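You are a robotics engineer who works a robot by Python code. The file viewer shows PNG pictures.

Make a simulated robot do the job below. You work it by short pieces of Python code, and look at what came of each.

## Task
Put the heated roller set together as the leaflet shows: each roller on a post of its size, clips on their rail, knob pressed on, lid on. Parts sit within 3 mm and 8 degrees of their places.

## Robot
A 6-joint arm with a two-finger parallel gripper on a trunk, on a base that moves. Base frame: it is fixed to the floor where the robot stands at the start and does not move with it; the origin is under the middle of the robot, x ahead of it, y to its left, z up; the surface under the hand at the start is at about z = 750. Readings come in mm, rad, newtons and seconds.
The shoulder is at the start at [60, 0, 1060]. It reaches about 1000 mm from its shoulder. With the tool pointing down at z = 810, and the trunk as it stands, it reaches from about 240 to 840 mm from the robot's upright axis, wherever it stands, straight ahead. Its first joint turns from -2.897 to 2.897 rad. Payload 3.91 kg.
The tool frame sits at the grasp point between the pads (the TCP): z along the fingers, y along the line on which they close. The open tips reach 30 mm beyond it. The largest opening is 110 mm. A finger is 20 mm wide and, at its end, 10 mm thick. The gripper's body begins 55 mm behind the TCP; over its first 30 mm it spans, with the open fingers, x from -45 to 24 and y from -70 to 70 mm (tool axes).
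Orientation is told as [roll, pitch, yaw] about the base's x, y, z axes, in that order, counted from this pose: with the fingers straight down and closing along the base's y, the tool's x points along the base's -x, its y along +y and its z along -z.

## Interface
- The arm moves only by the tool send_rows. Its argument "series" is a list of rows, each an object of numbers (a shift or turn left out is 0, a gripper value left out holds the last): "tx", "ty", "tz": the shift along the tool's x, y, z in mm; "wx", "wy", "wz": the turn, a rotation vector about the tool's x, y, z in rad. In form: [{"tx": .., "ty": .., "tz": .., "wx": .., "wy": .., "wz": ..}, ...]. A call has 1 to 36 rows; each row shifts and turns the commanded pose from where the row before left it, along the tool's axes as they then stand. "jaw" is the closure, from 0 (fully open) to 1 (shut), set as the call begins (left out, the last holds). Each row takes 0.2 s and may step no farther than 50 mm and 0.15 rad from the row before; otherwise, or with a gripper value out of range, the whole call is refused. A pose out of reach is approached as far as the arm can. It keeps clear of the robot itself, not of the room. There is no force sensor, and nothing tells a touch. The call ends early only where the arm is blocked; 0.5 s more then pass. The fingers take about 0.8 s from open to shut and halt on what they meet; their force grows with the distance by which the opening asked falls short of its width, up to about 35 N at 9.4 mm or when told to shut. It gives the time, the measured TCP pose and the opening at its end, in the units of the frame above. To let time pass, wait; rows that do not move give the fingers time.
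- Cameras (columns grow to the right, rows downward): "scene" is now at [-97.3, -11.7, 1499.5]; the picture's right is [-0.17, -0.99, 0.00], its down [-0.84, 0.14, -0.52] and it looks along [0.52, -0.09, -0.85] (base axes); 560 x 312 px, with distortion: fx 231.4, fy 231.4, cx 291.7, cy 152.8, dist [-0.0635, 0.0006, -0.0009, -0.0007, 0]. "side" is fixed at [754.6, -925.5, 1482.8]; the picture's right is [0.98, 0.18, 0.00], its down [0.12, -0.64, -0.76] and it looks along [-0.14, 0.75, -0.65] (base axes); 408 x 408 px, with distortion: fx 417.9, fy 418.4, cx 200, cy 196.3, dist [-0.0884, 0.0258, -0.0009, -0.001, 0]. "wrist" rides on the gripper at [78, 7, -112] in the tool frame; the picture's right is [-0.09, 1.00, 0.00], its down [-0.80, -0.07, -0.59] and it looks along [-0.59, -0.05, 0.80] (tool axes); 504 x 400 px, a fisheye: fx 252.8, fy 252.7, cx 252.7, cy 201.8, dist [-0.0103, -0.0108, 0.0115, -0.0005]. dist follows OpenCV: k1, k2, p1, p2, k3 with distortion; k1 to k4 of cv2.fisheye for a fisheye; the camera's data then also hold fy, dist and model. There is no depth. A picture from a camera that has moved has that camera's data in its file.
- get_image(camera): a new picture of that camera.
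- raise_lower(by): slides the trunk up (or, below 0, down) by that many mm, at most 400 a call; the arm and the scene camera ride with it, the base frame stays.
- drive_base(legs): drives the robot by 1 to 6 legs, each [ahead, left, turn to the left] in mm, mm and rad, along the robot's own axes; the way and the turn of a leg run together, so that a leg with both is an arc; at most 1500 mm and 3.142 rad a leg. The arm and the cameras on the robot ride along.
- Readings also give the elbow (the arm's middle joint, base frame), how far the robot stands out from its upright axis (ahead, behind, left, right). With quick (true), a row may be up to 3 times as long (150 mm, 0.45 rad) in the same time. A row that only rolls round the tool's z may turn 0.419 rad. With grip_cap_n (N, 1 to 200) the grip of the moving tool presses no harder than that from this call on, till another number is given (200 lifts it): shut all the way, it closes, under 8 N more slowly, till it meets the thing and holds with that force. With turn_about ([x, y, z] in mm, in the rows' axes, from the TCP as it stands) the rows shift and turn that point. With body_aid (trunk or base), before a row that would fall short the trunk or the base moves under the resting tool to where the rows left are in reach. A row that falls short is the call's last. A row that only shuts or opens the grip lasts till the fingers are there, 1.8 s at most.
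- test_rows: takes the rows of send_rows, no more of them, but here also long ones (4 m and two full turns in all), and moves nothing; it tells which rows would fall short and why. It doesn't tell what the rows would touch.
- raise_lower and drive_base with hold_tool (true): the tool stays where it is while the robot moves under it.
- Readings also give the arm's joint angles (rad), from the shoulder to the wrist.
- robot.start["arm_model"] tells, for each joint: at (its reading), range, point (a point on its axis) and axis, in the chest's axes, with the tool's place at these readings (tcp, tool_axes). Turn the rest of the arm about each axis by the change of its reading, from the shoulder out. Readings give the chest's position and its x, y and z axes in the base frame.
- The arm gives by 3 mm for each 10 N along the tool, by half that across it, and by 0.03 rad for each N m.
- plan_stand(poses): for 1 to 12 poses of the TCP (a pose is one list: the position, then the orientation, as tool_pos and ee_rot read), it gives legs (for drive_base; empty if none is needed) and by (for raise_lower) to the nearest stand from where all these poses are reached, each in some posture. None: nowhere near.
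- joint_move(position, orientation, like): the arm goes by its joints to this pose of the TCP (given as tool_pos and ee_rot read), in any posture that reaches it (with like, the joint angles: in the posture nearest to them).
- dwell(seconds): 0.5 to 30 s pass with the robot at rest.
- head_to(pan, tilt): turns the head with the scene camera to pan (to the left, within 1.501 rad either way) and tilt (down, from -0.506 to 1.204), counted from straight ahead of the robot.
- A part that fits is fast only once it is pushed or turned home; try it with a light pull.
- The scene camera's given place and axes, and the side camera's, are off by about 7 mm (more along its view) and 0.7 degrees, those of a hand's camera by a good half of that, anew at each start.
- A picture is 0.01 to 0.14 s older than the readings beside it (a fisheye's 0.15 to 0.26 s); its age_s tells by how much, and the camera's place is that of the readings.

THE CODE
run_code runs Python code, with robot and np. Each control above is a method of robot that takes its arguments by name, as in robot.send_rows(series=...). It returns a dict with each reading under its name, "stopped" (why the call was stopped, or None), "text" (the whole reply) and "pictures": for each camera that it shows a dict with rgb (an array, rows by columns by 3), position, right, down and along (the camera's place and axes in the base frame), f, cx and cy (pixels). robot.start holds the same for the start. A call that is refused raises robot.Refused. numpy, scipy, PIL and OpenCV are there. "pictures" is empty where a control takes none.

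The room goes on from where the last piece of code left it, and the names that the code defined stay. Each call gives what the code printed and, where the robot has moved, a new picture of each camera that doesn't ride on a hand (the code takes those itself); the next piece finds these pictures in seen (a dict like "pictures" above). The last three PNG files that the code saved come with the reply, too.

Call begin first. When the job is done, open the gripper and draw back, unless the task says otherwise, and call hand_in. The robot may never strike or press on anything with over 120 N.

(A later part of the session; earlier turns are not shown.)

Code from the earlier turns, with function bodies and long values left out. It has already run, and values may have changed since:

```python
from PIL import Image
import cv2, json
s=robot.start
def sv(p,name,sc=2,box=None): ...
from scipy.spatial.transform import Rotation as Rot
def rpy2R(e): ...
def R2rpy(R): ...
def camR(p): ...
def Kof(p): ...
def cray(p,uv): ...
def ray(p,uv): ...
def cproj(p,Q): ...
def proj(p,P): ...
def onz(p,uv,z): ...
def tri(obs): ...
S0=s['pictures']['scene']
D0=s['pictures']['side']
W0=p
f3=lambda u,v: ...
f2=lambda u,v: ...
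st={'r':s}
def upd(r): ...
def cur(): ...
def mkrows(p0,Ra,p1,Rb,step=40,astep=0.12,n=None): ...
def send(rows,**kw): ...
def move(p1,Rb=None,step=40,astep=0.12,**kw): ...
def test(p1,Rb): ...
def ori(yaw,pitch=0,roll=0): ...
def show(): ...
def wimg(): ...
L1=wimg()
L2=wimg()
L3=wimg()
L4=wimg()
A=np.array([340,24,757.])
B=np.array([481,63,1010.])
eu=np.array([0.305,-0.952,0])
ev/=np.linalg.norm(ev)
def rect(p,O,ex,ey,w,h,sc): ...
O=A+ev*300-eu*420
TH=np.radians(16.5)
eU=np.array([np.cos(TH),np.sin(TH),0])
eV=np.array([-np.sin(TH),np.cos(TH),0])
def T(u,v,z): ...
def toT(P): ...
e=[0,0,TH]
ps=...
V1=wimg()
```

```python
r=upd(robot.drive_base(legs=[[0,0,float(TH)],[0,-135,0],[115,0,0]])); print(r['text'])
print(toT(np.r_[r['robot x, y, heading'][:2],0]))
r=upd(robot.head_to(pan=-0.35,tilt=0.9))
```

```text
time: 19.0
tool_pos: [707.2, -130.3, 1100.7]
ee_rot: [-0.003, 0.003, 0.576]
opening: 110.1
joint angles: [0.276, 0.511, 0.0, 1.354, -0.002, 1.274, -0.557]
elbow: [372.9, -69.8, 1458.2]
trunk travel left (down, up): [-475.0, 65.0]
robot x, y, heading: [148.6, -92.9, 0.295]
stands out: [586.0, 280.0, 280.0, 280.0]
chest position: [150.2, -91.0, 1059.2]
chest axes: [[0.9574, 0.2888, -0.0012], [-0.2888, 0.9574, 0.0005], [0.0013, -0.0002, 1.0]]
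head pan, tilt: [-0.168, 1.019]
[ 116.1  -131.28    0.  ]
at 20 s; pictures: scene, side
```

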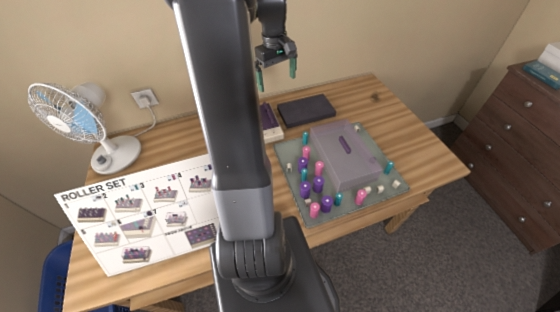

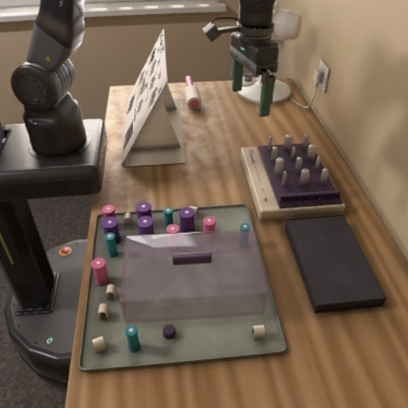

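```python
THd=16.5
cmd={'p':cur()[0],'R':cur()[1]}
def oT(yaw=0,pitch=0,roll=0): return ori(THd+yaw,pitch,roll)
def go(p1,Rb=None,step=40,astep=0.12,n=None,**kw):
    if Rb is None: Rb=cmd['R']
    r=send(mkrows(cmd['p'],cmd['R'],p1,Rb,step,astep,n),**kw)
    if r.get('stopped'):
        cmd['p'],cmd['R']=cur(); raise RuntimeError('stopped '+r['text'])
    cmd['p']=np.array(p1,float); cmd['R']=Rb.copy(); return r
def err():
    p,R=cur(); return toT(p-cmd['p']), np.degrees(toT(Rot.from_matrix(R@cmd['R'].T).as_rotvec()))
def wimg(dw=0.5):
    if dw: upd(robot.dwell(seconds=dw))
    p=robot.get_image(camera='wrist')['pictures']['wrist']; p['tcp'],p['R']=cur(); p['cp']=cmd['p'].copy(); p['cR']=cmd['R'].copy()
    p['q']=np.array(st['r']['joint angles']); p['chest']=np.array(st['r']['chest position']); p['chestax']=np.array(st['r']['chest axes']); p['open']=st['r']['opening']
    return p
SV=[]
for (u,v,z,yw) in [(560,-400,1000,0),(560,-400,930,0),(450,-380,930,0),(380,-400,930,0),(400,-520,930,-30),(420,-640,930,-30),(460,-440,930,-90),(480,-340,930,-90),(400,-400,930,-135),(480,-380,930,60),(440,-400,1000,90)]:
    go(T(u,v,z),oT(yw)); e0=err(); SV.append(wimg()); print((u,v,z,yw),st['r']['time'],e0[0],*err(),st['r']['chest position'])
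def mosaic(ps,name,nc=3,sc=1.0,box=(0,0,504,260),flip=True):
    ims=[]
    for p in ps:
        a=(p['rgb'] if isinstance(p,dict) else p)[box[1]:box[3],box[0]:box[2]]
        if flip: a=a[::-1,::-1]
        ims.append(cv2.resize(a.copy(),None,fx=sc,fy=sc,interpolation=cv2.INTER_CUBIC))
    while len(ims)%nc: ims.append(np.zeros_like(ims[0]))
    Image.fromarray(np.vstack([np.hstack(ims[i:i+nc]) for i in range(0,len(ims),nc)])).save(name)
mosaic(SV,'m.png')
```

```text
(560, -400, 1000, 0) 21.8 [-2.1  -2.01  0.1 ] [-1.31 -1.09 -0.8 ] [-0.06 -0.23 -0.17] [150.5, -92.0, 1059.8]
(560, -400, 930, 0) 23.2 [-0.71 -1.17  1.2 ] [-0.97 -0.99  1.7 ] [0. 0. 0.] [150.6, -92.0, 1059.8]
(450, -380, 930, 0) 24.8 [-0.63  0.34  2.5 ] [-0.53  0.31  2.5 ] [0.   0.   0.06] [150.2, -92.1, 1059.8]
(380, -400, 930, 0) 26.9 [-0.66  1.14 -0.2 ] [-0.73  1.26 -0.3 ] [0.   0.   0.06] [149.3, -92.8, 1059.7]
(400, -520, 930, -30) 29.0 [ 0.03 -0.55 -0.5 ] [ 0.03 -0.55 -0.7 ] [0.19 0.09 0.04] [149.5, -93.3, 1059.7]
(420, -640, 930, -30) 30.8 [-1.79 -0.87  0.6 ] [-1.95 -1.03  0.5 ] [0.19 0.09 0.04] [151.2, -92.7, 1060.3]
(460, -440, 930, -90) 33.5 [-1.17  1.42 -2.1 ] [-1.41  0.97 -2.1 ] [-0.12 -0.29 -0.18] [151.0, -92.2, 1060.0]
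(480, -340, 930, -90) 35.0 [ 0.67  1.55 -1.8 ] [-1.51  2.29 -2.  ] [-0.17 -0.23 -0.18] [150.9, -91.8, 1060.0]
(400, -400, 930, -135) 37.2 [-1.2  -0.77  0.  ] [-0.92 -0.54 -0.1 ] [0.36 0.04 0.01] [150.8, -92.1, 1060.0]
(480, -380, 930, 60) 40.6 [-45.18 -12.88  -0.2 ] [-45.24 -12.75  -0.2 ] [ 0.49 -1.06 90.46] [150.9, -92.0, 1060.0]
(440, -400, 1000, 90) 42.6 [ 14.16 -33.23  -1.1 ] [ 14.14 -33.64  -1.3 ] [ 0.32 -1.12 90.32] [150.8, -92.1, 1060.0]
at 43 s; pictures: scene, side, m.png
```

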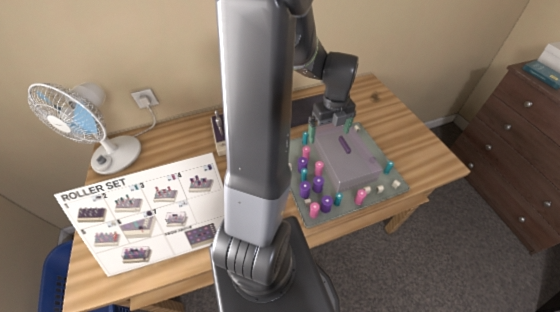

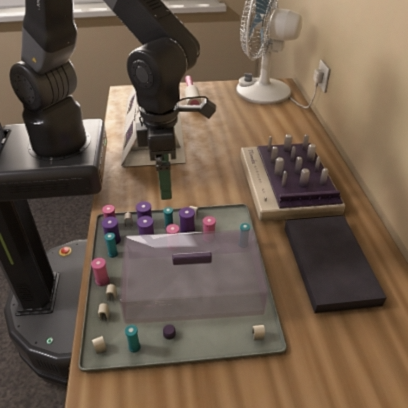

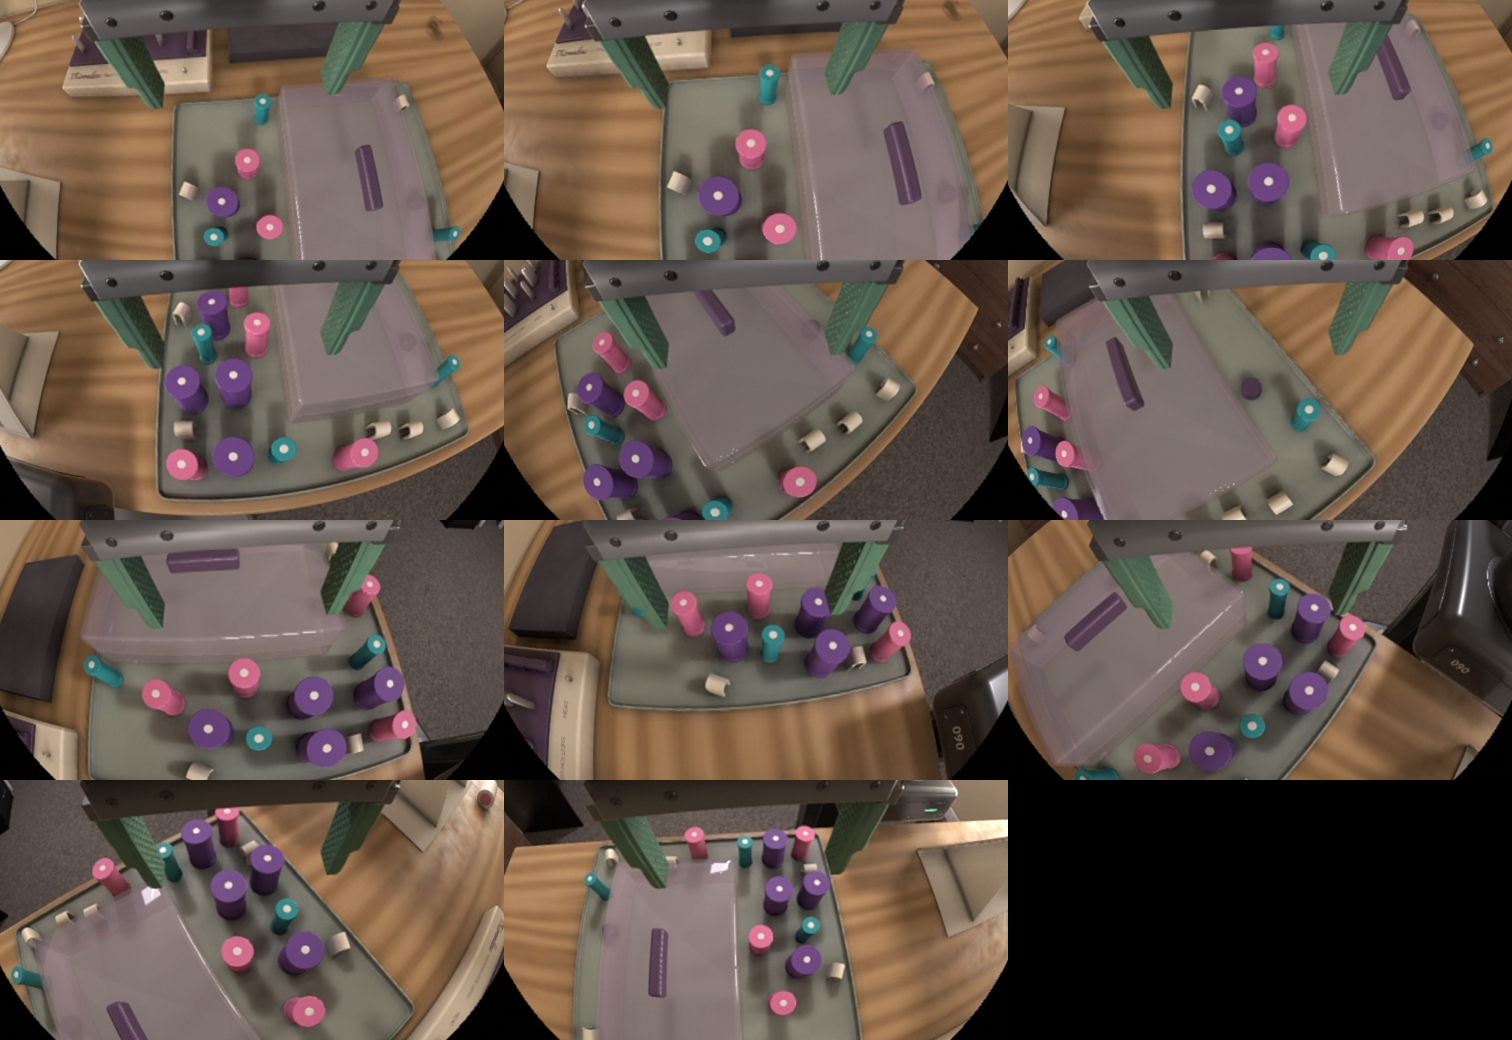

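```python
print(st['r']['text'])
def yawT(R):
    # yaw relative to table in deg, unwrapped to (-235,125]
    y=np.degrees(R2rpy(R)[2])-THd
    return (y+235)%360-235
def mkpath(p0,Ra,p1,Rb,step=40,astep=0.12,n=None,zstep=0.25):
    ea=R2rpy(Ra); eb=R2rpy(Rb); ea[2]=np.radians(yawT(Ra)+THd); eb[2]=np.radians(yawT(Rb)+THd)
    d=np.array(p1,float)-p0
    if n is None: n=max(1,int(np.ceil(max(np.linalg.norm(d)/step,np.linalg.norm(eb-ea)/astep))))
    rows=[]; R=Ra
    for i in range(n):
        Rn=rpy2R(ea+(eb-ea)*(i+1)/n); t=R.T@d/n; w=Rot.from_matrix(R.T@Rn).as_rotvec()
        rows.append(dict(tx=float(t[0]),ty=float(t[1]),tz=float(t[2]),wx=float(w[0]),wy=float(w[1]),wz=float(w[2]))); R=Rn
    return rows
def go(p1,Rb=None,step=40,astep=0.14,n=None,tol=8,**kw):
    if Rb is None: Rb=cmd['R']
    rows=mkpath(cmd['p'],cmd['R'],p1,Rb,step,astep,n)
    for i in range(0,len(rows),36):
        r=upd(robot.send_rows(series=rows[i:i+36],**kw))
        if r.get('stopped') or 'short' in r['text']:
            cmd['p'],cmd['R']=cur(); raise RuntimeError('stopped '+r['text'])
    cmd['p']=np.array(p1,float); cmd['R']=Rb.copy()
    e,a=err()
    if np.linalg.norm(e)>tol or np.linalg.norm(a)>3: raise RuntimeError('off %s %s '%(e,a)+r['text'])
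    return r
cmd['p'],cmd['R']=cur(); print(yawT(cmd['R']),toT(cmd['p']))
go(T(460,-420,960),oT(-90)); print(err(),st['r']['joint angles'])
for (u,v,z,yw) in [(480,-380,930,50),(440,-420,980,90),(480,-600,950,90),(680,-640,930,0)]:
    go(T(u,v,z),oT(yw)); e0=err(); SV.append(wimg()); print((u,v,z,yw),st['r']['time'],e0[0],*err(),st['r']['joint angles'])
print(st['r']['text'])
mosaic(SV[11:],'m.png',2,1.5)
```

```text
time: 42.6
tool_pos: [558.6, -286.8, 998.7]
ee_rot: [-0.016, 0.009, -2.848]
opening: 110.1
joint angles: [0.688, 0.475, 0.0, 1.754, 0.023, 0.915, 2.44]
elbow: [347.6, -130.3, 1464.9]
trunk travel left (down, up): [-475.0, 65.0]
robot x, y, heading: [148.8, -92.8, 0.295]
stands out: [437.0, 280.0, 280.0, 376.0]
chest position: [150.8, -92.1, 1060.0]
chest axes: [[0.9574, 0.2887, -0.0005], [-0.2887, 0.9574, 0.0009], [0.0007, -0.0008, 1.0]]
head pan, tilt: [-0.351, 0.902]
-179.67838005325845 [ 454.14 -433.64  998.7 ]
(array([-1.11,  1.33,  0.7 ]), array([-0.06,  0.06,  0.1 ])) [0.639, 0.536, 0.0, 1.812, -0.003, 0.794, 0.939]
(480, -380, 930, 50) 50.2 [0.85 0.61 1.3 ] [0.75 0.64 1.3 ] [ 0.16  0.01 -0.61] [0.529, 0.586, 0.0, 1.864, 0.003, 0.693, -1.391]
(440, -420, 980, 90) 52.2 [-0.33  0.87  0.8 ] [-0.11  0.91  0.6 ] [-0.29  0.06 -0.22] [0.67, 0.473, 0.0, 1.838, -0.005, 0.826, -2.229]
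(480, -600, 950, 90) 54.2 [ 0.74 -0.15 -1.2 ] [ 0.34 -0.45 -1.7 ] [-0.29  0.06 -0.22] [0.885, 0.812, 0.0, 1.33, -0.003, 0.993, -2.445]
(680, -640, 930, 0) 57.8 [-0.3  -0.42  1.6 ] [ 0.11 -0.44  0.4 ] [-0.11 -0.11 -0.11] [0.707, 1.162, 0.0, 0.661, 0.0, 1.312, -0.698]
time: 57.8
tool_pos: [834.0, -420.9, 930.4]
ee_rot: [-0.002, -0.002, 0.286]
opening: 110.1
joint angles: [0.707, 1.162, 0.0, 0.661, 0.0, 1.312, -0.698]
elbow: [547.7, -224.2, 1278.1]
trunk travel left (down, up): [-475.0, 65.0]
robot x, y, heading: [148.8, -92.8, 0.295]
stands out: [655.0, 280.0, 280.0, 584.0]
chest position: [151.8, -92.8, 1058.9]
chest axes: [[0.9574, 0.2887, -0.0015], [-0.2887, 0.9574, 0.0018], [0.0019, -0.0013, 1.0]]
head pan, tilt: [-0.351, 0.902]
at 58 s; pictures: scene, side, m.png
```

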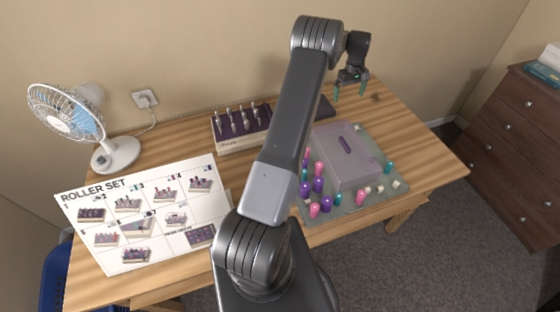

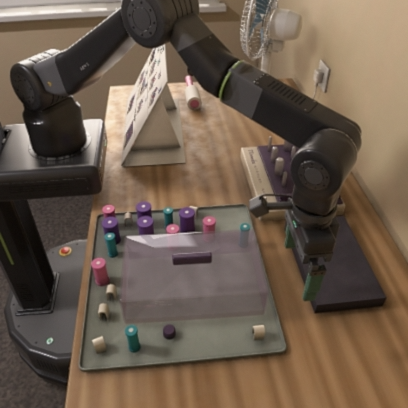

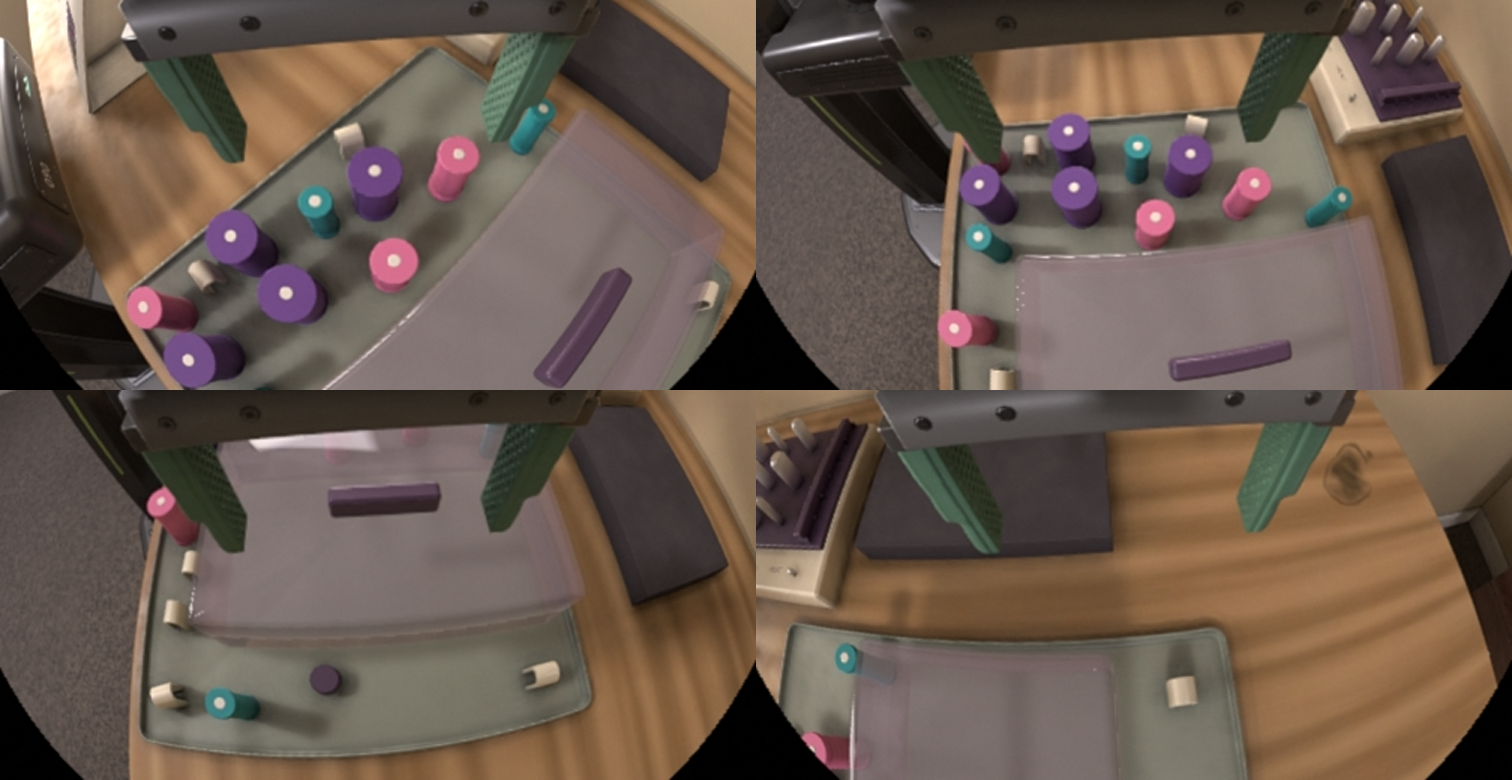

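```python
from scipy.optimize import least_squares
from scipy import ndimage as ndi
ff=lambda u,v,sc=3:(503-((u+.5)/sc-.5),399-((v+.5)/sc-.5))
names=['t1','p1','v1','p2','t2','v2','v3','p3','v4','t3','p4','t4']
px=[(855,627),(831,741),(784,825),(885,875),(771,901),(845,991),(744,1010),(761,1163),(853,1140),(941,1120),(1083,1118),(1287,923)]
X0={n:onz(V1,ff(*q),815)[0] for n,q in zip(names,px)}
def dots(p):
    a=p['rgb'].astype(float); mn=a.min(2); g=a[...,1]
    out=[]
    th=ndi.white_tophat(mn,size=(15,15))
    lab,n=ndi.label((th>40)&(mn>130))
    for i,sl in enumerate(ndi.find_objects(lab)):
        m=lab[sl]==i+1
        if not 6<=m.sum()<=160: continue
        cy,cx=ndi.center_of_mass(m); cy+=sl[0].start; cx+=sl[1].start
        r=np.sqrt(m.sum()/np.pi)
        ang=np.linspace(0,2*np.pi,16,endpoint=False)
        ring=np.stack([ndi.map_coordinates(a[...,c],[cy+(r+2)*np.sin(ang),cx+(r+2)*np.cos(ang)],order=1) for c in range(3)],1)
        md=np.median(ring,0)
        if md[2]>md[1]+15 and md[0]>md[1]+60: kind='p'; ch=1
        elif md[2]>md[1]+25 and md[2]>md[0]: kind='v'; ch=1
        elif md[1]>md[0]+30 and md[2]>md[0]+30: kind='t'; ch=0
        else: continue
        for it in range(3):
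            R_=int(r+4); x0,y0=int(round(cx)),int(round(cy))
            if x0-R_<0 or y0-R_<0 or x0+R_>=504 or y0+R_>=400: break
            yy,xx=np.mgrid[y0-R_:y0+R_+1,x0-R_:x0+R_+1]; w=a[y0-R_:y0+R_+1,x0-R_:x0+R_+1]@np.array([.3,.59,.11])
            bg=md@np.array([.3,.59,.11]); d=np.hypot(xx-cx,yy-cy); pk=w[d<r+.5].max()
            w=np.clip((w-bg)/(pk-bg)-0.25,0,0.5)*(d<r+2)
            cx,cy=(w*xx).sum()/w.sum(),(w*yy).sum()/w.sum()
        else: out.append((kind,cx,cy,r))
    return out
OB=[]
for i,p in enumerate(SV):
    ds=dots(p); got=[]
    for n,X in X0.items():
        q=proj(p,X)[0]; c=[(np.hypot(d[1]-q[0],d[2]-q[1]),d) for d in ds if d[0]==n[0]]
        if c and min(c)[0]<18: d=min(c)[1]; OB.append((i,n,d[1],d[2])); got.append(n)
    print(i,got)
Rc0=W0['R'].T@camR(W0) if 'R' in W0 else rpy2R(s['ee_rot']).T@camR(W0)
print(Rc0,[np.round(p['R'].T@(p['position']-p['tcp']),1) for p in SV[:4]],[np.degrees(Rot.from_matrix(Rc0.T@p['R'].T@camR(p)).as_rotvec()) for p in SV[:4]])
```

```text
0 ['t1', 'p1', 'v1', 'p2', 't2', 't4']
1 ['t1', 'p1', 'v1', 'p2', 't2']
2 ['p1', 'v1', 'p2', 't2', 'v2', 'v3', 'p4', 't4']
3 ['v1', 'p2', 't2', 'v2', 'v3', 'p3', 'v4', 't3', 'p4', 't4']
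4 ['p1', 'v1', 'p2', 't2', 'v2', 'v3', 'p4', 't4']
5 ['t1', 'p1', 'v1', 'p2', 't2', 't4']
6 ['t1', 'p1', 'v1', 'p2', 't2', 'v2', 'v3', 'p3', 'v4', 't3', 'p4']
7 ['p1', 'v1', 'p2', 't2', 'v2', 'v3', 'p3', 'v4']
8 ['p2', 't2', 'v2', 'v3', 'p3', 'v4', 't3']
9 ['p1', 'v1', 'p2', 't2', 'v2', 'v3', 'p3', 'v4', 't3', 'p4', 't4']
10 ['p1', 'v1', 'p2', 't2', 'v2', 'v3', 'v4', 't3', 'p4', 't4']
11 ['t1', 'p1', 'v1', 'p2', 't2', 'v2', 'v3', 'p3', 'v4']
12 ['t1', 'p1', 'v1', 'p2', 't2', 'v2', 'v3', 'v4', 't3', 'p4']
13 ['p4', 't4']
14 ['t1', 'p1']
[[-0.09 -0.8  -0.59]
 [ 1.   -0.07 -0.05]
 [-0.   -0.59  0.8 ]] [array([  78. ,    6.4, -112.7]), array([  78.1,    5.3, -111.6]), array([  77.5,    7.6, -111.2]), array([  78.3,    5.8, -111. ])] [array([-0.01,  0.  , -0.33]), array([-0.1 , -0.01,  0.03]), array([-0.12, -0.18,  0.05]), array([-0.11, -0.05,  0.06])]
at 58 s; pictures: none, as the robot has not moved
```

```python
Rcn=Rot.from_matrix(np.array([p['R'].T@camR(p) for p in SV])).mean().as_matrix(); tcn=np.mean([p['R'].T@(p['position']-p['tcp']) for p in SV],0)
print(tcn)
def toolpose(p,src):
    if src=='cam': R=camR(p)@Rcn.T; return p['position']-R@tcn,R
    if src=='tcp': return p['tcp'],p['R']
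    if src=='cmd': return p['cp'],p['cR']
def BA(src,use,verbose=True):
    ob=[o for o in OB if o[0] in use]
    def res(x):
        Rc=Rcn@Rot.from_rotvec(x[:3]).as_matrix(); tc=tcn+x[3:6]; X=x[6:].reshape(-1,3); out=[]
        for i,n,u,v in ob:
            t,R=toolpose(SV[i],src); Q=(X[names.index(n)]-(t+R@tc))@(R@Rc)
            out.append(cproj(SV[i],Q[None])[0]-[u,v])
        return np.r_[np.ravel(out),x[3:6]/4*.3]
    x=np.r_[np.zeros(6),np.ravel([X0[n] for n in names])]
    f=least_squares(res,x,loss='soft_l1',f_scale=1)
    r=f.fun[:-3].reshape(-1,2)
    print(src,'rms',np.sqrt((r**2).mean()),'rot',np.degrees(f.x[:3]),'t',f.x[3:6])
    if verbose:
        for i in use: 
            m=[k for k,o in enumerate(ob) if o[0]==i]; print('  ',i,r[m].mean(0),r[m].std(0))
    return f.x
xa=BA('cam',range(15)); xb=BA('tcp',range(15)); xc=BA('cmd',[0,1,2,3,4,5,6,7,8])
print(toT(xa[6:].reshape(-1,3)))
```

```text
[  78.13    6.83 -111.64]
cam rms 0.4978640484324814 rot [-0.17 -0.28  0.14] t [ 5.27 -3.19  6.79]
   0 [0.19 0.01] [0.1 0.3]
   1 [ 0.64 -0.48] [0.08 0.12]
   2 [-0.08 -0.81] [0.1  0.23]
   3 [0.09 0.4 ] [0.11 0.23]
   4 [0.08 0.19] [0.2  0.07]
   5 [-0.28  0.4 ] [0.2  0.09]
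   6 [-0.06 -0.43] [0.13 0.32]
   7 [0.15 0.7 ] [0.08 0.18]
   8 [-0.77  0.79] [0.11 0.13]
   9 [-0.42 -0.33] [0.12 0.15]
   10 [ 0.44 -0.29] [0.17 0.04]
   11 [-0.54  0.48] [0.17 0.13]
   12 [ 0.64 -0.12] [0.14 0.18]
   13 [ 0.68 -0.35] [0.21 0.01]
   14 [-0.65 -1.53] [0.05 0.87]
tcp rms 0.38305539712085823 rot [-0.17 -0.25  0.09] t [ 5.51 -3.19  1.75]
   0 [-0.28  0.09] [0.39 0.21]
   1 [-0.01 -0.33] [0.07 0.12]
   2 [ 0.75 -0.49] [0.2  0.21]
   3 [-0.31  0.25] [0.19 0.19]
   4 [-0.22 -0.24] [0.1  0.15]
   5 [0.15 0.41] [0.12 0.19]
   6 [-0.41  0.1 ] [0.37 0.25]
   7 [ 0.91 -0.07] [0.16 0.11]
   8 [ 0.12 -0.19] [0.19 0.06]
   9 [-0.23  0.17] [0.28 0.19]
   10 [0.07 0.2 ] [0.05 0.13]
   11 [-0.34 -0.12] [0.2  0.17]
   12 [ 0.17 -0.02] [0.15 0.13]
   13 [-0.32  0.12] [0.04 0.11]
   14 [0.47 0.22] [0.27 0.71]
cmd rms 0.6278594800817426 rot [ 0.1  -0.11 -0.04] t [ 4.37 -3.97 -0.  ]
   0 [-0.79  0.06] [0.29 0.18]
   1 [-0.7  -0.65] [0.26 0.5 ]
   2 [0.44 0.15] [0.53 0.54]
   3 [0.21 0.22] [0.18 0.23]
   4 [-0.14  0.4 ] [0.34 0.17]
   5 [0.21 0.09] [0.19 0.12]
   6 [-0.22 -0.36] [0.2  0.25]
   7 [ 0.09 -1.31] [0.12 0.35]
   8 [0.43 1.25] [0.16 0.53]
[[ 627.41 -429.59  800.55]
 [ 548.63 -401.52  799.69]
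 [ 498.99 -367.47  799.26]
 [ 462.75 -419.43  799.2 ]
 [ 455.46 -355.29  799.  ]
 [ 400.35 -388.56  798.73]
 [ 396.63 -335.32  798.77]
 [ 311.43 -335.26  798.22]
 [ 317.79 -382.76  798.49]
 [ 320.59 -428.95  798.99]
 [ 301.63 -505.67  799.66]
 [ 373.26 -673.61  799.53]]
at 58 s; pictures: none, as the robot has not moved
```

```python
for (u,v,z,yw,pi,ro) in [(560,-420,970,0,20,0),(470,-400,970,0,-20,0),(470,-440,970,0,0,25),(470,-360,970,0,0,-25),(440,-400,970,0,30,0)]:
    go(T(u,v,z),oT(yw,pi,ro)); SV.append(wimg()); print((u,v,z,yw),st['r']['time'],*err())
X0={n:x for n,x in zip(names,xb[6:].reshape(-1,3))}
def fixp(p,x,src='avg'):
    if src=='avg':
        t1,R1=toolpose(p,'cam'); t2,R2=toolpose(p,'tcp'); t=.35*t1+.65*t2; R=Rot.from_matrix(np.array([R1,R2])).mean([.35,.65]).as_matrix()
    else: t,R=toolpose(p,src)
    M=R@Rcn@Rot.from_rotvec(x[:3]).as_matrix(); q=dict(p); q['position']=t+R@(tcn+x[3:6]); q['right'],q['down'],q['along']=M.T; q['t']=t; q['Rt']=R; return q
_tp=toolpose
def toolpose(p,src):
    if src=='avg':
        t1,R1=_tp(p,'cam'); t2,R2=_tp(p,'tcp'); return .35*t1+.65*t2,Rot.from_matrix(np.array([R1,R2])).mean([.35,.65]).as_matrix()
    return _tp(p,src)
OB=[]
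for i,p in enumerate(SV):
    ds=dots(p); q_=fixp(p,xb)
    for n,X in X0.items():
        q=proj(q_,X)[0]; c=[(np.hypot(d[1]-q[0],d[2]-q[1]),d) for d in ds if d[0]==n[0]]
        if c and min(c)[0]<8: d=min(c)[1]; OB.append((i,n,d[1],d[2]))
use=range(len(SV))
xa=BA('cam',use,False); xb=BA('tcp',use,False); xv=BA('avg',use)
print(toT(xv[6:].reshape(-1,3)))
BV=[]
for (u,v,z,yw) in [(760,-230,940,0),(840,-200,900,0),(840,-300,900,0),(800,-290,900,90),(800,-200,900,-90),(800,-300,900,-90)]:
    go(T(u,v,z),oT(yw)); BV.append(wimg()); print((u,v,z,yw),st['r']['time'],*err(),st['r']['joint angles'])
mosaic(BV,'m.png',2,1.6)
```

```text
(560, -420, 970, 0) 60.6 [ 0.94 -0.95  0.8 ] [-0.05 -0.   -0.04]
(470, -400, 970, 0) 62.7 [ 0.25 -0.03  0.  ] [-0.27  0.12 -0.15]
(470, -440, 970, 0) 64.6 [-1.13 -0.61  1.3 ] [-0.02 -0.    0.06]
(470, -360, 970, 0) 67.0 [-0.36  1.56 -0.1 ] [-0.27 -0.06 -0.11]
(440, -400, 970, 0) 69.0 [-0.37  1.53 -0.5 ] [ 0.15  0.02 -0.03]
cam rms 0.4683848689357624 rot [-0.18 -0.31  0.08] t [ 5.34 -3.06 -8.35]
tcp rms 0.4432297957815887 rot [-0.23 -0.27  0.17] t [ 5.76 -3.14 -8.09]
avg rms 0.3348111554183936 rot [-0.21 -0.29  0.14] t [ 5.59 -3.09 -8.07]
   0 [-0.27  0.07] [0.22 0.13]
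   1 [ 0.02 -0.38] [0.05 0.05]
   2 [ 0.38 -0.61] [0.13 0.1 ]
   3 [-0.16  0.27] [0.16 0.14]
   4 [-0.17 -0.19] [0.11 0.11]
   5 [-0.05  0.3 ] [0.12 0.11]
   6 [-0.27  0.02] [0.27 0.24]
   7 [0.72 0.28] [0.13 0.11]
   8 [-0.24  0.17] [0.12 0.08]
   9 [-0.43  0.02] [0.2  0.15]
   10 [ 0.13 -0.05] [0.06 0.08]
   11 [-0.45  0.04] [0.16 0.11]
   12 [ 0.36 -0.17] [0.11 0.09]
   13 [ 0.14 -0.08] [0.1 0.1]
   14 [-0.06 -0.52] [0.18 0.82]
   15 [0.23 0.04] [0.06 0.16]
   16 [ 0.48 -0.06] [0.08 0.06]
   17 [ 0.48 -0.11] [0.06 0.05]
   18 [-0.03 -0.12] [0.08 0.09]
   19 [-0.35  0.38] [0.14 0.35]
[[ 627.6  -429.49  814.65]
 [ 548.73 -401.34  814.15]
 [ 498.91 -367.14  814.19]
 [ 462.63 -419.1   814.07]
 [ 455.31 -354.97  814.04]
 [ 400.22 -388.28  813.96]
 [ 396.47 -335.13  814.12]
 [ 311.43 -334.7   813.76]
 [ 317.69 -382.21  813.77]
 [ 320.24 -428.45  813.64]
 [ 301.46 -505.51  814.32]
 [ 373.19 -673.7   814.06]]
(760, -230, 940, 0) 72.3 [ 0.83  1.5  -1.8 ] [-0.11  0.29 -0.17] [0.063, 0.887, 0.0, 1.216, -0.002, 1.04, -0.054]
(840, -200, 900, 0) 73.9 [ 1.35  0.74 -0.3 ] [-0.11  0.29 -0.17] [0.012, 1.087, 0.0, 0.922, -0.002, 1.134, -0.005]
(840, -300, 900, 0) 76.0 [-1.21 -1.23 -0.1 ] [-0.11  0.29 -0.17] [0.162, 1.121, 0.0, 0.848, -0.002, 1.175, -0.155]
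(800, -290, 900, 90) 79.3 [ 0.12 -0.93  0.3 ] [ 0.11 -0.06 -0.33] [0.157, 1.037, 0.0, 1.03, 0.002, 1.073, -1.719]
(800, -200, 900, -90) 84.8 [0.45 1.38 0.8 ] [ 0.    0.11 -0.24] [0.012, 1.007, 0.0, 1.093, -0.002, 1.044, 1.567]
(800, -300, 900, -90) 86.4 [ 0.99 -0.67  1.5 ] [ 0.    0.11 -0.13] [0.171, 1.044, 0.0, 1.014, -0.002, 1.086, 1.41]
at 86 s; pictures: scene, side, m.png
```

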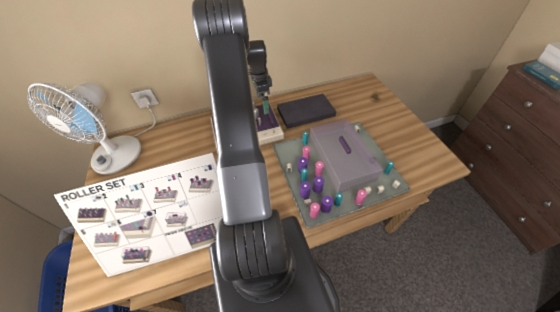

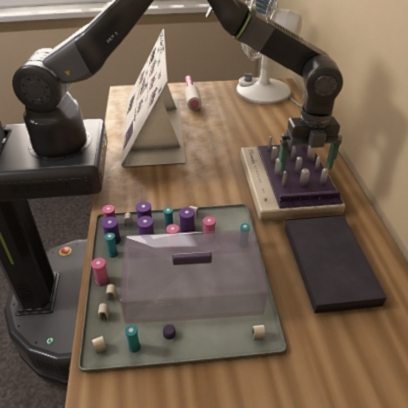

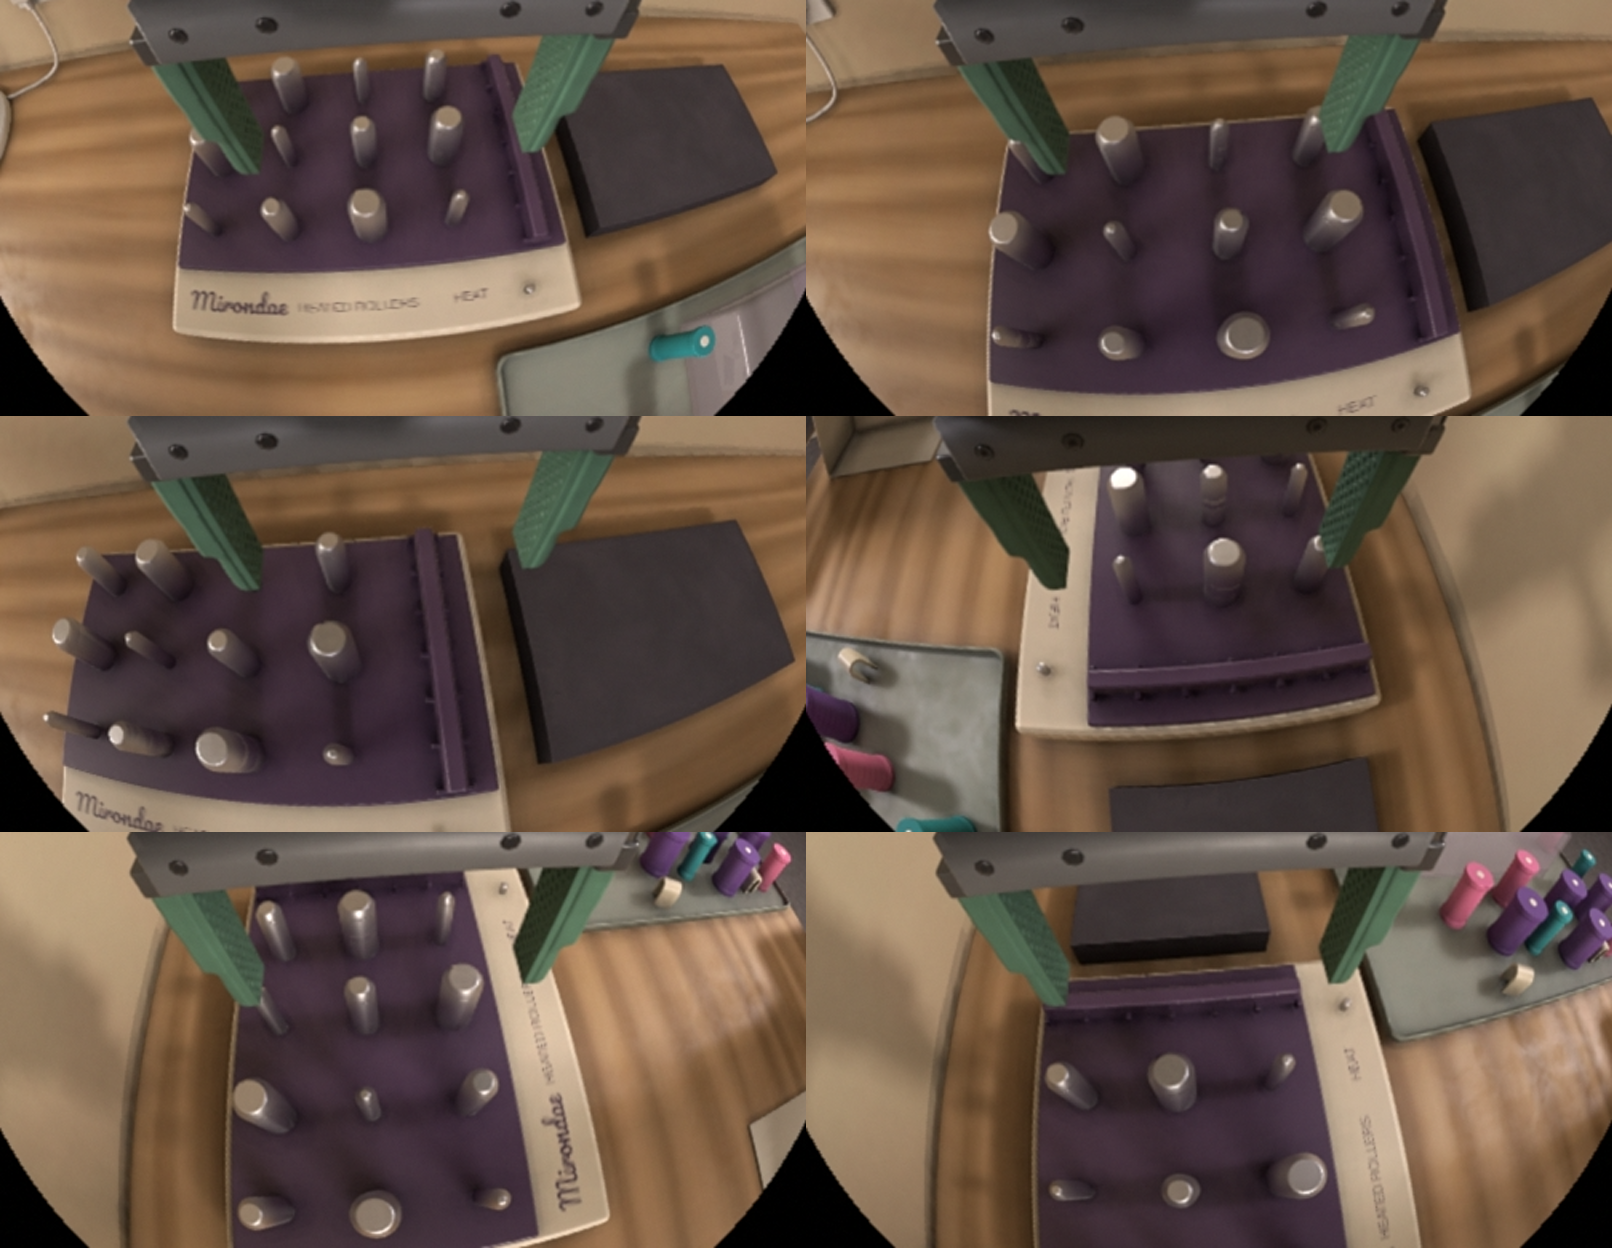

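```python
CAL=xv[:6].copy()
SVf=[fixp(p,CAL) for p in SV]; BVf=[fixp(p,CAL) for p in BV]
ROL={n:toT(x) for n,x in zip(names,xv[6:].reshape(-1,3))}
def W(): return fixp(wimg(),CAL)
def TT(P): P=np.array(P,float).reshape(-1,3); return P[:,:1]*eU+P[:,1:2]*eV+P[:,2:]*np.array([0,0,1.])
def draw(p,curves,sc=4,box=(0,0,504,260),pts=None,flip=True,gamma=1.0):
    a=p['rgb'][box[1]:box[3],box[0]:box[2]]
    if gamma!=1: a=(255*(a/255.)**gamma).astype(np.uint8)
    a=cv2.resize(a.copy(),None,fx=sc,fy=sc,interpolation=cv2.INTER_CUBIC)
    for c in curves:
        col=(0,255,0)
        if isinstance(c,tuple): c,col=c
        q=(proj(p,c)-box[:2]+.5)*sc-.5
        if len(q)==1: cv2.circle(a,tuple(np.round(q[0]*16).astype(int)),32,col,-1,cv2.LINE_AA,4)
        else: cv2.polylines(a,[np.round(q*16).astype(np.int32)],False,col,1,cv2.LINE_AA,4)
    return a[::-1,::-1].copy() if flip else a
def seg(a,b,n=12): return np.linspace(a,b,n)
def poly(P,close=True):
    P=list(P); 
    if close: P=P+[P[0]]
    return np.vstack([seg(P[i],P[i+1]) for i in range(len(P)-1)])
def circ(c,r,n=40):
    a=np.linspace(0,2*np.pi,n); return np.array(c)+np.c_[r*np.cos(a),r*np.sin(a),0*a]
def tl(p,P): return p['t']+np.array(P,float).reshape(-1,3)@p['Rt'].T
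def fingers(p,w=None):
    w=p['open']/2 if w is None else w; out=[]
    for sg in (1,-1):
        out.append(tl(p,poly([(10,sg*w,30),(-10,sg*w,30),(-10,sg*w,-30),(10,sg*w,-30)])))
        out.append(tl(p,poly([(10,sg*w,30),(-10,sg*w,30),(-10,sg*(w+10),30),(10,sg*(w+10),30)])))
    return out
p=SVf[14]
Image.fromarray(draw(p,fingers(p),4,(70,120,450,260))).save('a.png')
Image.fromarray(draw(BVf[1],[],4,(80,0,420,220),gamma=.75)).save('b.png')
Image.fromarray(draw(BVf[4],[],4,(100,0,380,250),gamma=.75)).save('c.png')
```

```text
at 86 s; pictures: a.png, b.png, c.png
```

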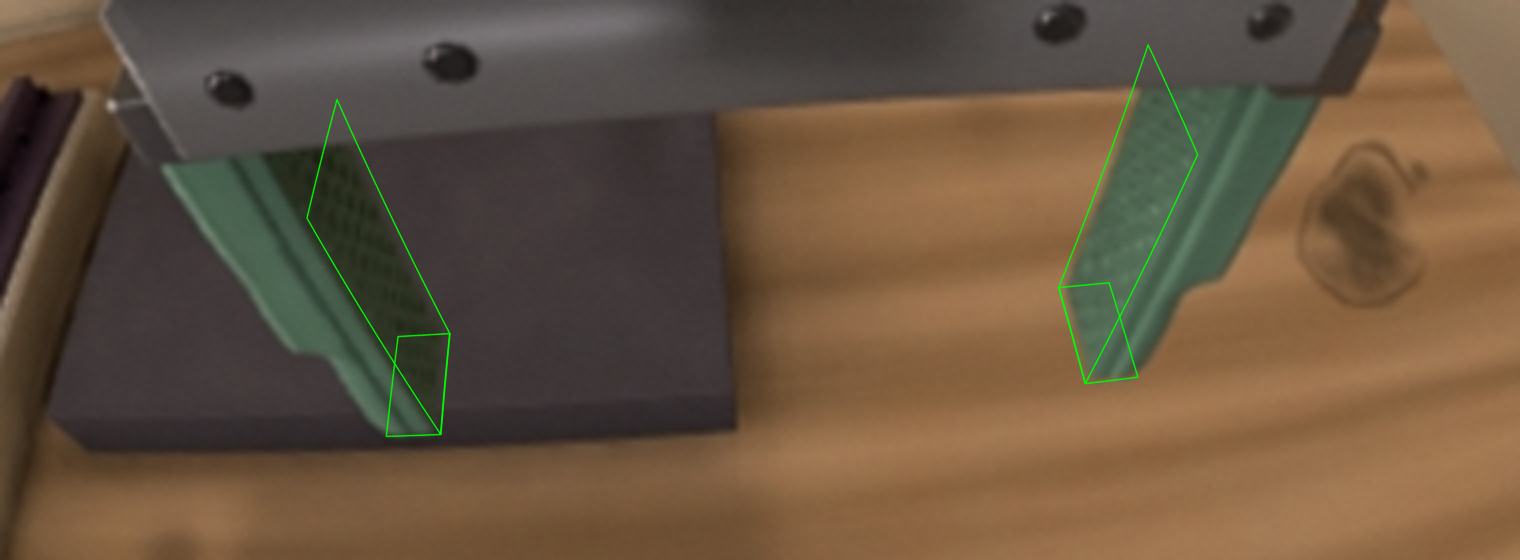

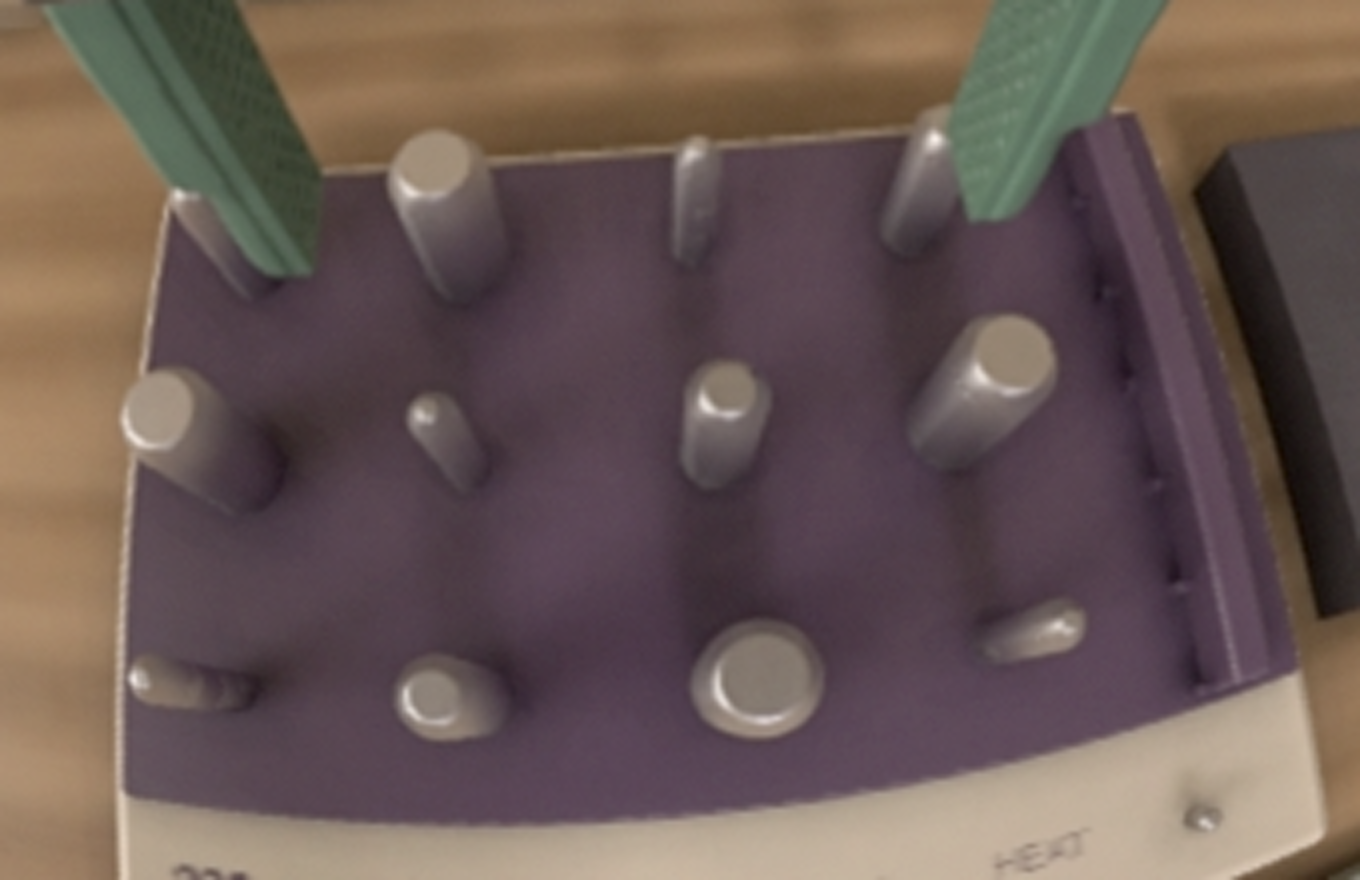

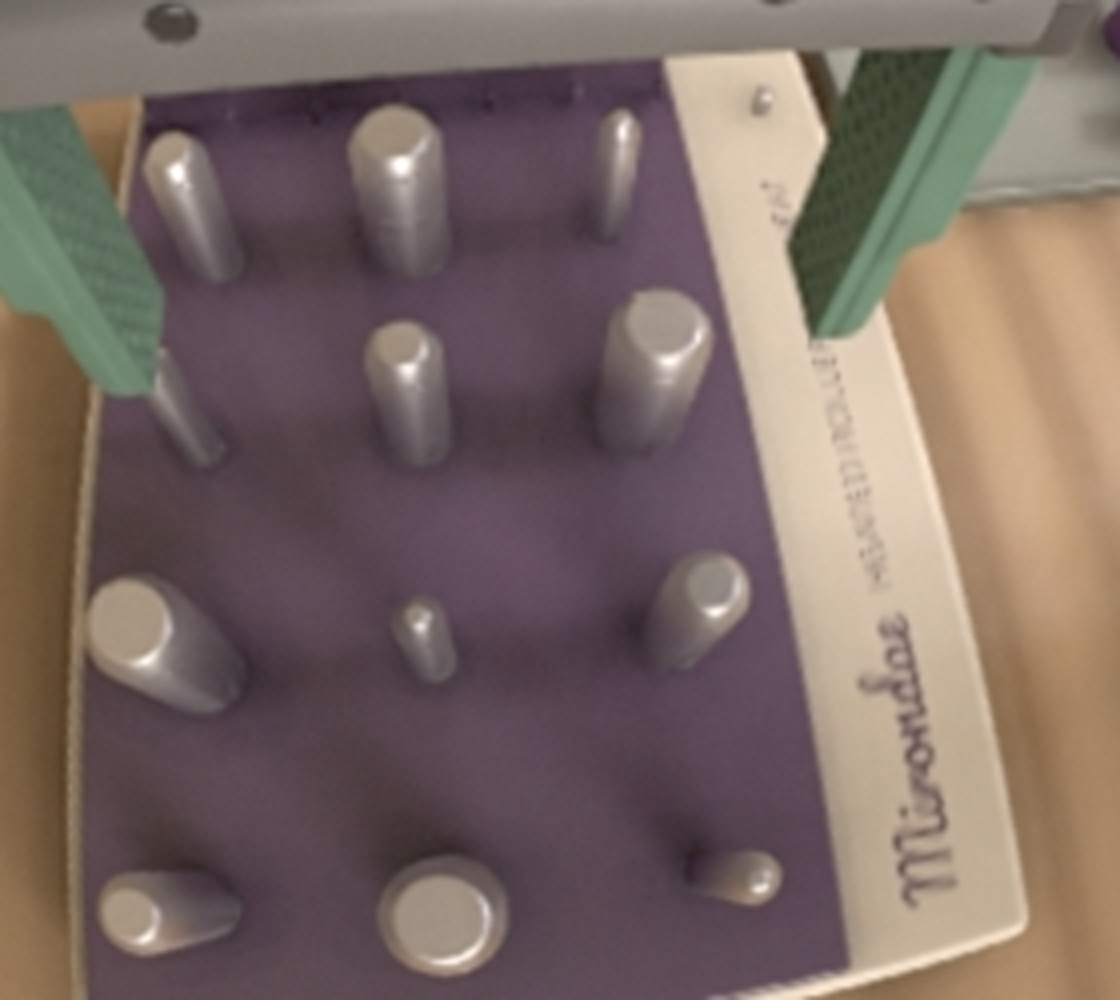

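```python
def unf(x,y,box,sc=4): return np.array([box[2]-1-((x+.5)/sc-.5),box[3]-1-((y+.5)/sc-.5)])
bb=(80,0,420,220); bc=(100,0,380,250)
PO=[(1,k,unf(*q,bb)) for k,q in {(0,0):(143,677),(0,1):(430,697),(0,2):(760,678),(0,3):(1066,623),(1,0):(158,412),(1,1):(425,409),(1,2):(727,389),(1,3):(1012,353),(2,1):(435,164),(2,2):(698,148)}.items()]
PO+=[(4,k,unf(*q,bc)) for k,q in {(0,0):(761,880),(1,0):(441,918),(2,0):(130,916),(0,1):(714,584),(1,1):(418,612),(2,1):(130,619),(0,2):(663,323),(1,2):(401,343),(0,3):(623,121),(1,3):(397,135),(2,3):(173,151)}.items()]
def post(k,g=None):
    g=G if g is None else g
    a=g[2]; du=(k[0]-1)*g[3]; dv=-(k[1]-1.5)*g[4]
    return np.array([g[0]+du*np.cos(a)-dv*np.sin(a),g[1]+du*np.sin(a)+dv*np.cos(a),g[5]])
f=least_squares(lambda g:np.ravel([proj(BVf[i],TT(post(k,g)))[0]-q for i,k,q in PO]),[820,-190,0,55,55,825])
G=f.x; print(G,np.degrees(G[2]),f.fun.reshape(-1,2).T)
def t2(a,b):
    X,r=tri([(BVf[1],unf(*a,bb)),(BVf[4],unf(*b,bc))]); return toT(X),r
print('shaft',t2((1206,818),(765,97)))
print('deck front-left',t2((125,793),(848,966)))
print('deck front-right',t2((1297,672),(665,59)))
print('body front-right',t2((1322,835),(796,52)))
KIND={(2,0):'p',(2,1):'v',(2,2):'t',(2,3):'p',(1,0):'v',(1,1):'t',(1,2):'p',(1,3):'v',(0,0):'t',(0,1):'p',(0,2):'v',(0,3):'t'}
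PR={'t':4.5,'p':7.5,'v':10.5}
cv=[]
for k in KIND:
    c=post(k); cv+=[TT(circ(c,PR[KIND[k][0]]-2.5)),(TT(circ(c*[1,1,0]+[0,0,785],PR[KIND[k]])),(255,255,0))]
for n_,i,b in (('a',2,(140,0,480,220)),('b',3,(120,40,400,250)),('c',5,(130,0,400,210))):
    Image.fromarray(draw(BVf[i],cv,4,b,gamma=.65)).save(n_+'.png')
```

```text
[ 815.92 -184.91   -0.01   54.     55.99  839.25] -0.33925096700648655 [[ 0.41 -0.52 -0.08 -0.11 -0.05 -0.29  0.23  0.62  0.8   0.52  0.56  0.26  0.09  0.34  0.43  0.28 -0.34 -0.16  0.27  0.73  0.36]
 [-0.11 -0.04 -0.23 -0.    0.27 -0.57 -0.88 -0.88 -0.51 -0.01  0.38 -0.07  0.68 -0.07 -0.59 -0.3   0.12 -0.18  1.03  0.74  0.46]]
shaft (array([ 703.79, -314.1 ,  791.2 ]), [array([ 0.3, -0.6]), array([0.5, 0.2])])
deck front-left (array([734.24, -71.02, 791.53]), [array([-0.1,  0.1]), array([-0.1, -0. ])])
deck front-right (array([ 725.7 , -362.71,  762.66]), [array([ 1.7, -3.4]), array([2.4, 1.6])])
body front-right (array([ 675.88, -361.33,  763.59]), [array([ 1.4, -3.2]), array([2.3, 1.2])])
at 86 s; pictures: a.png, b.png, c.png
```

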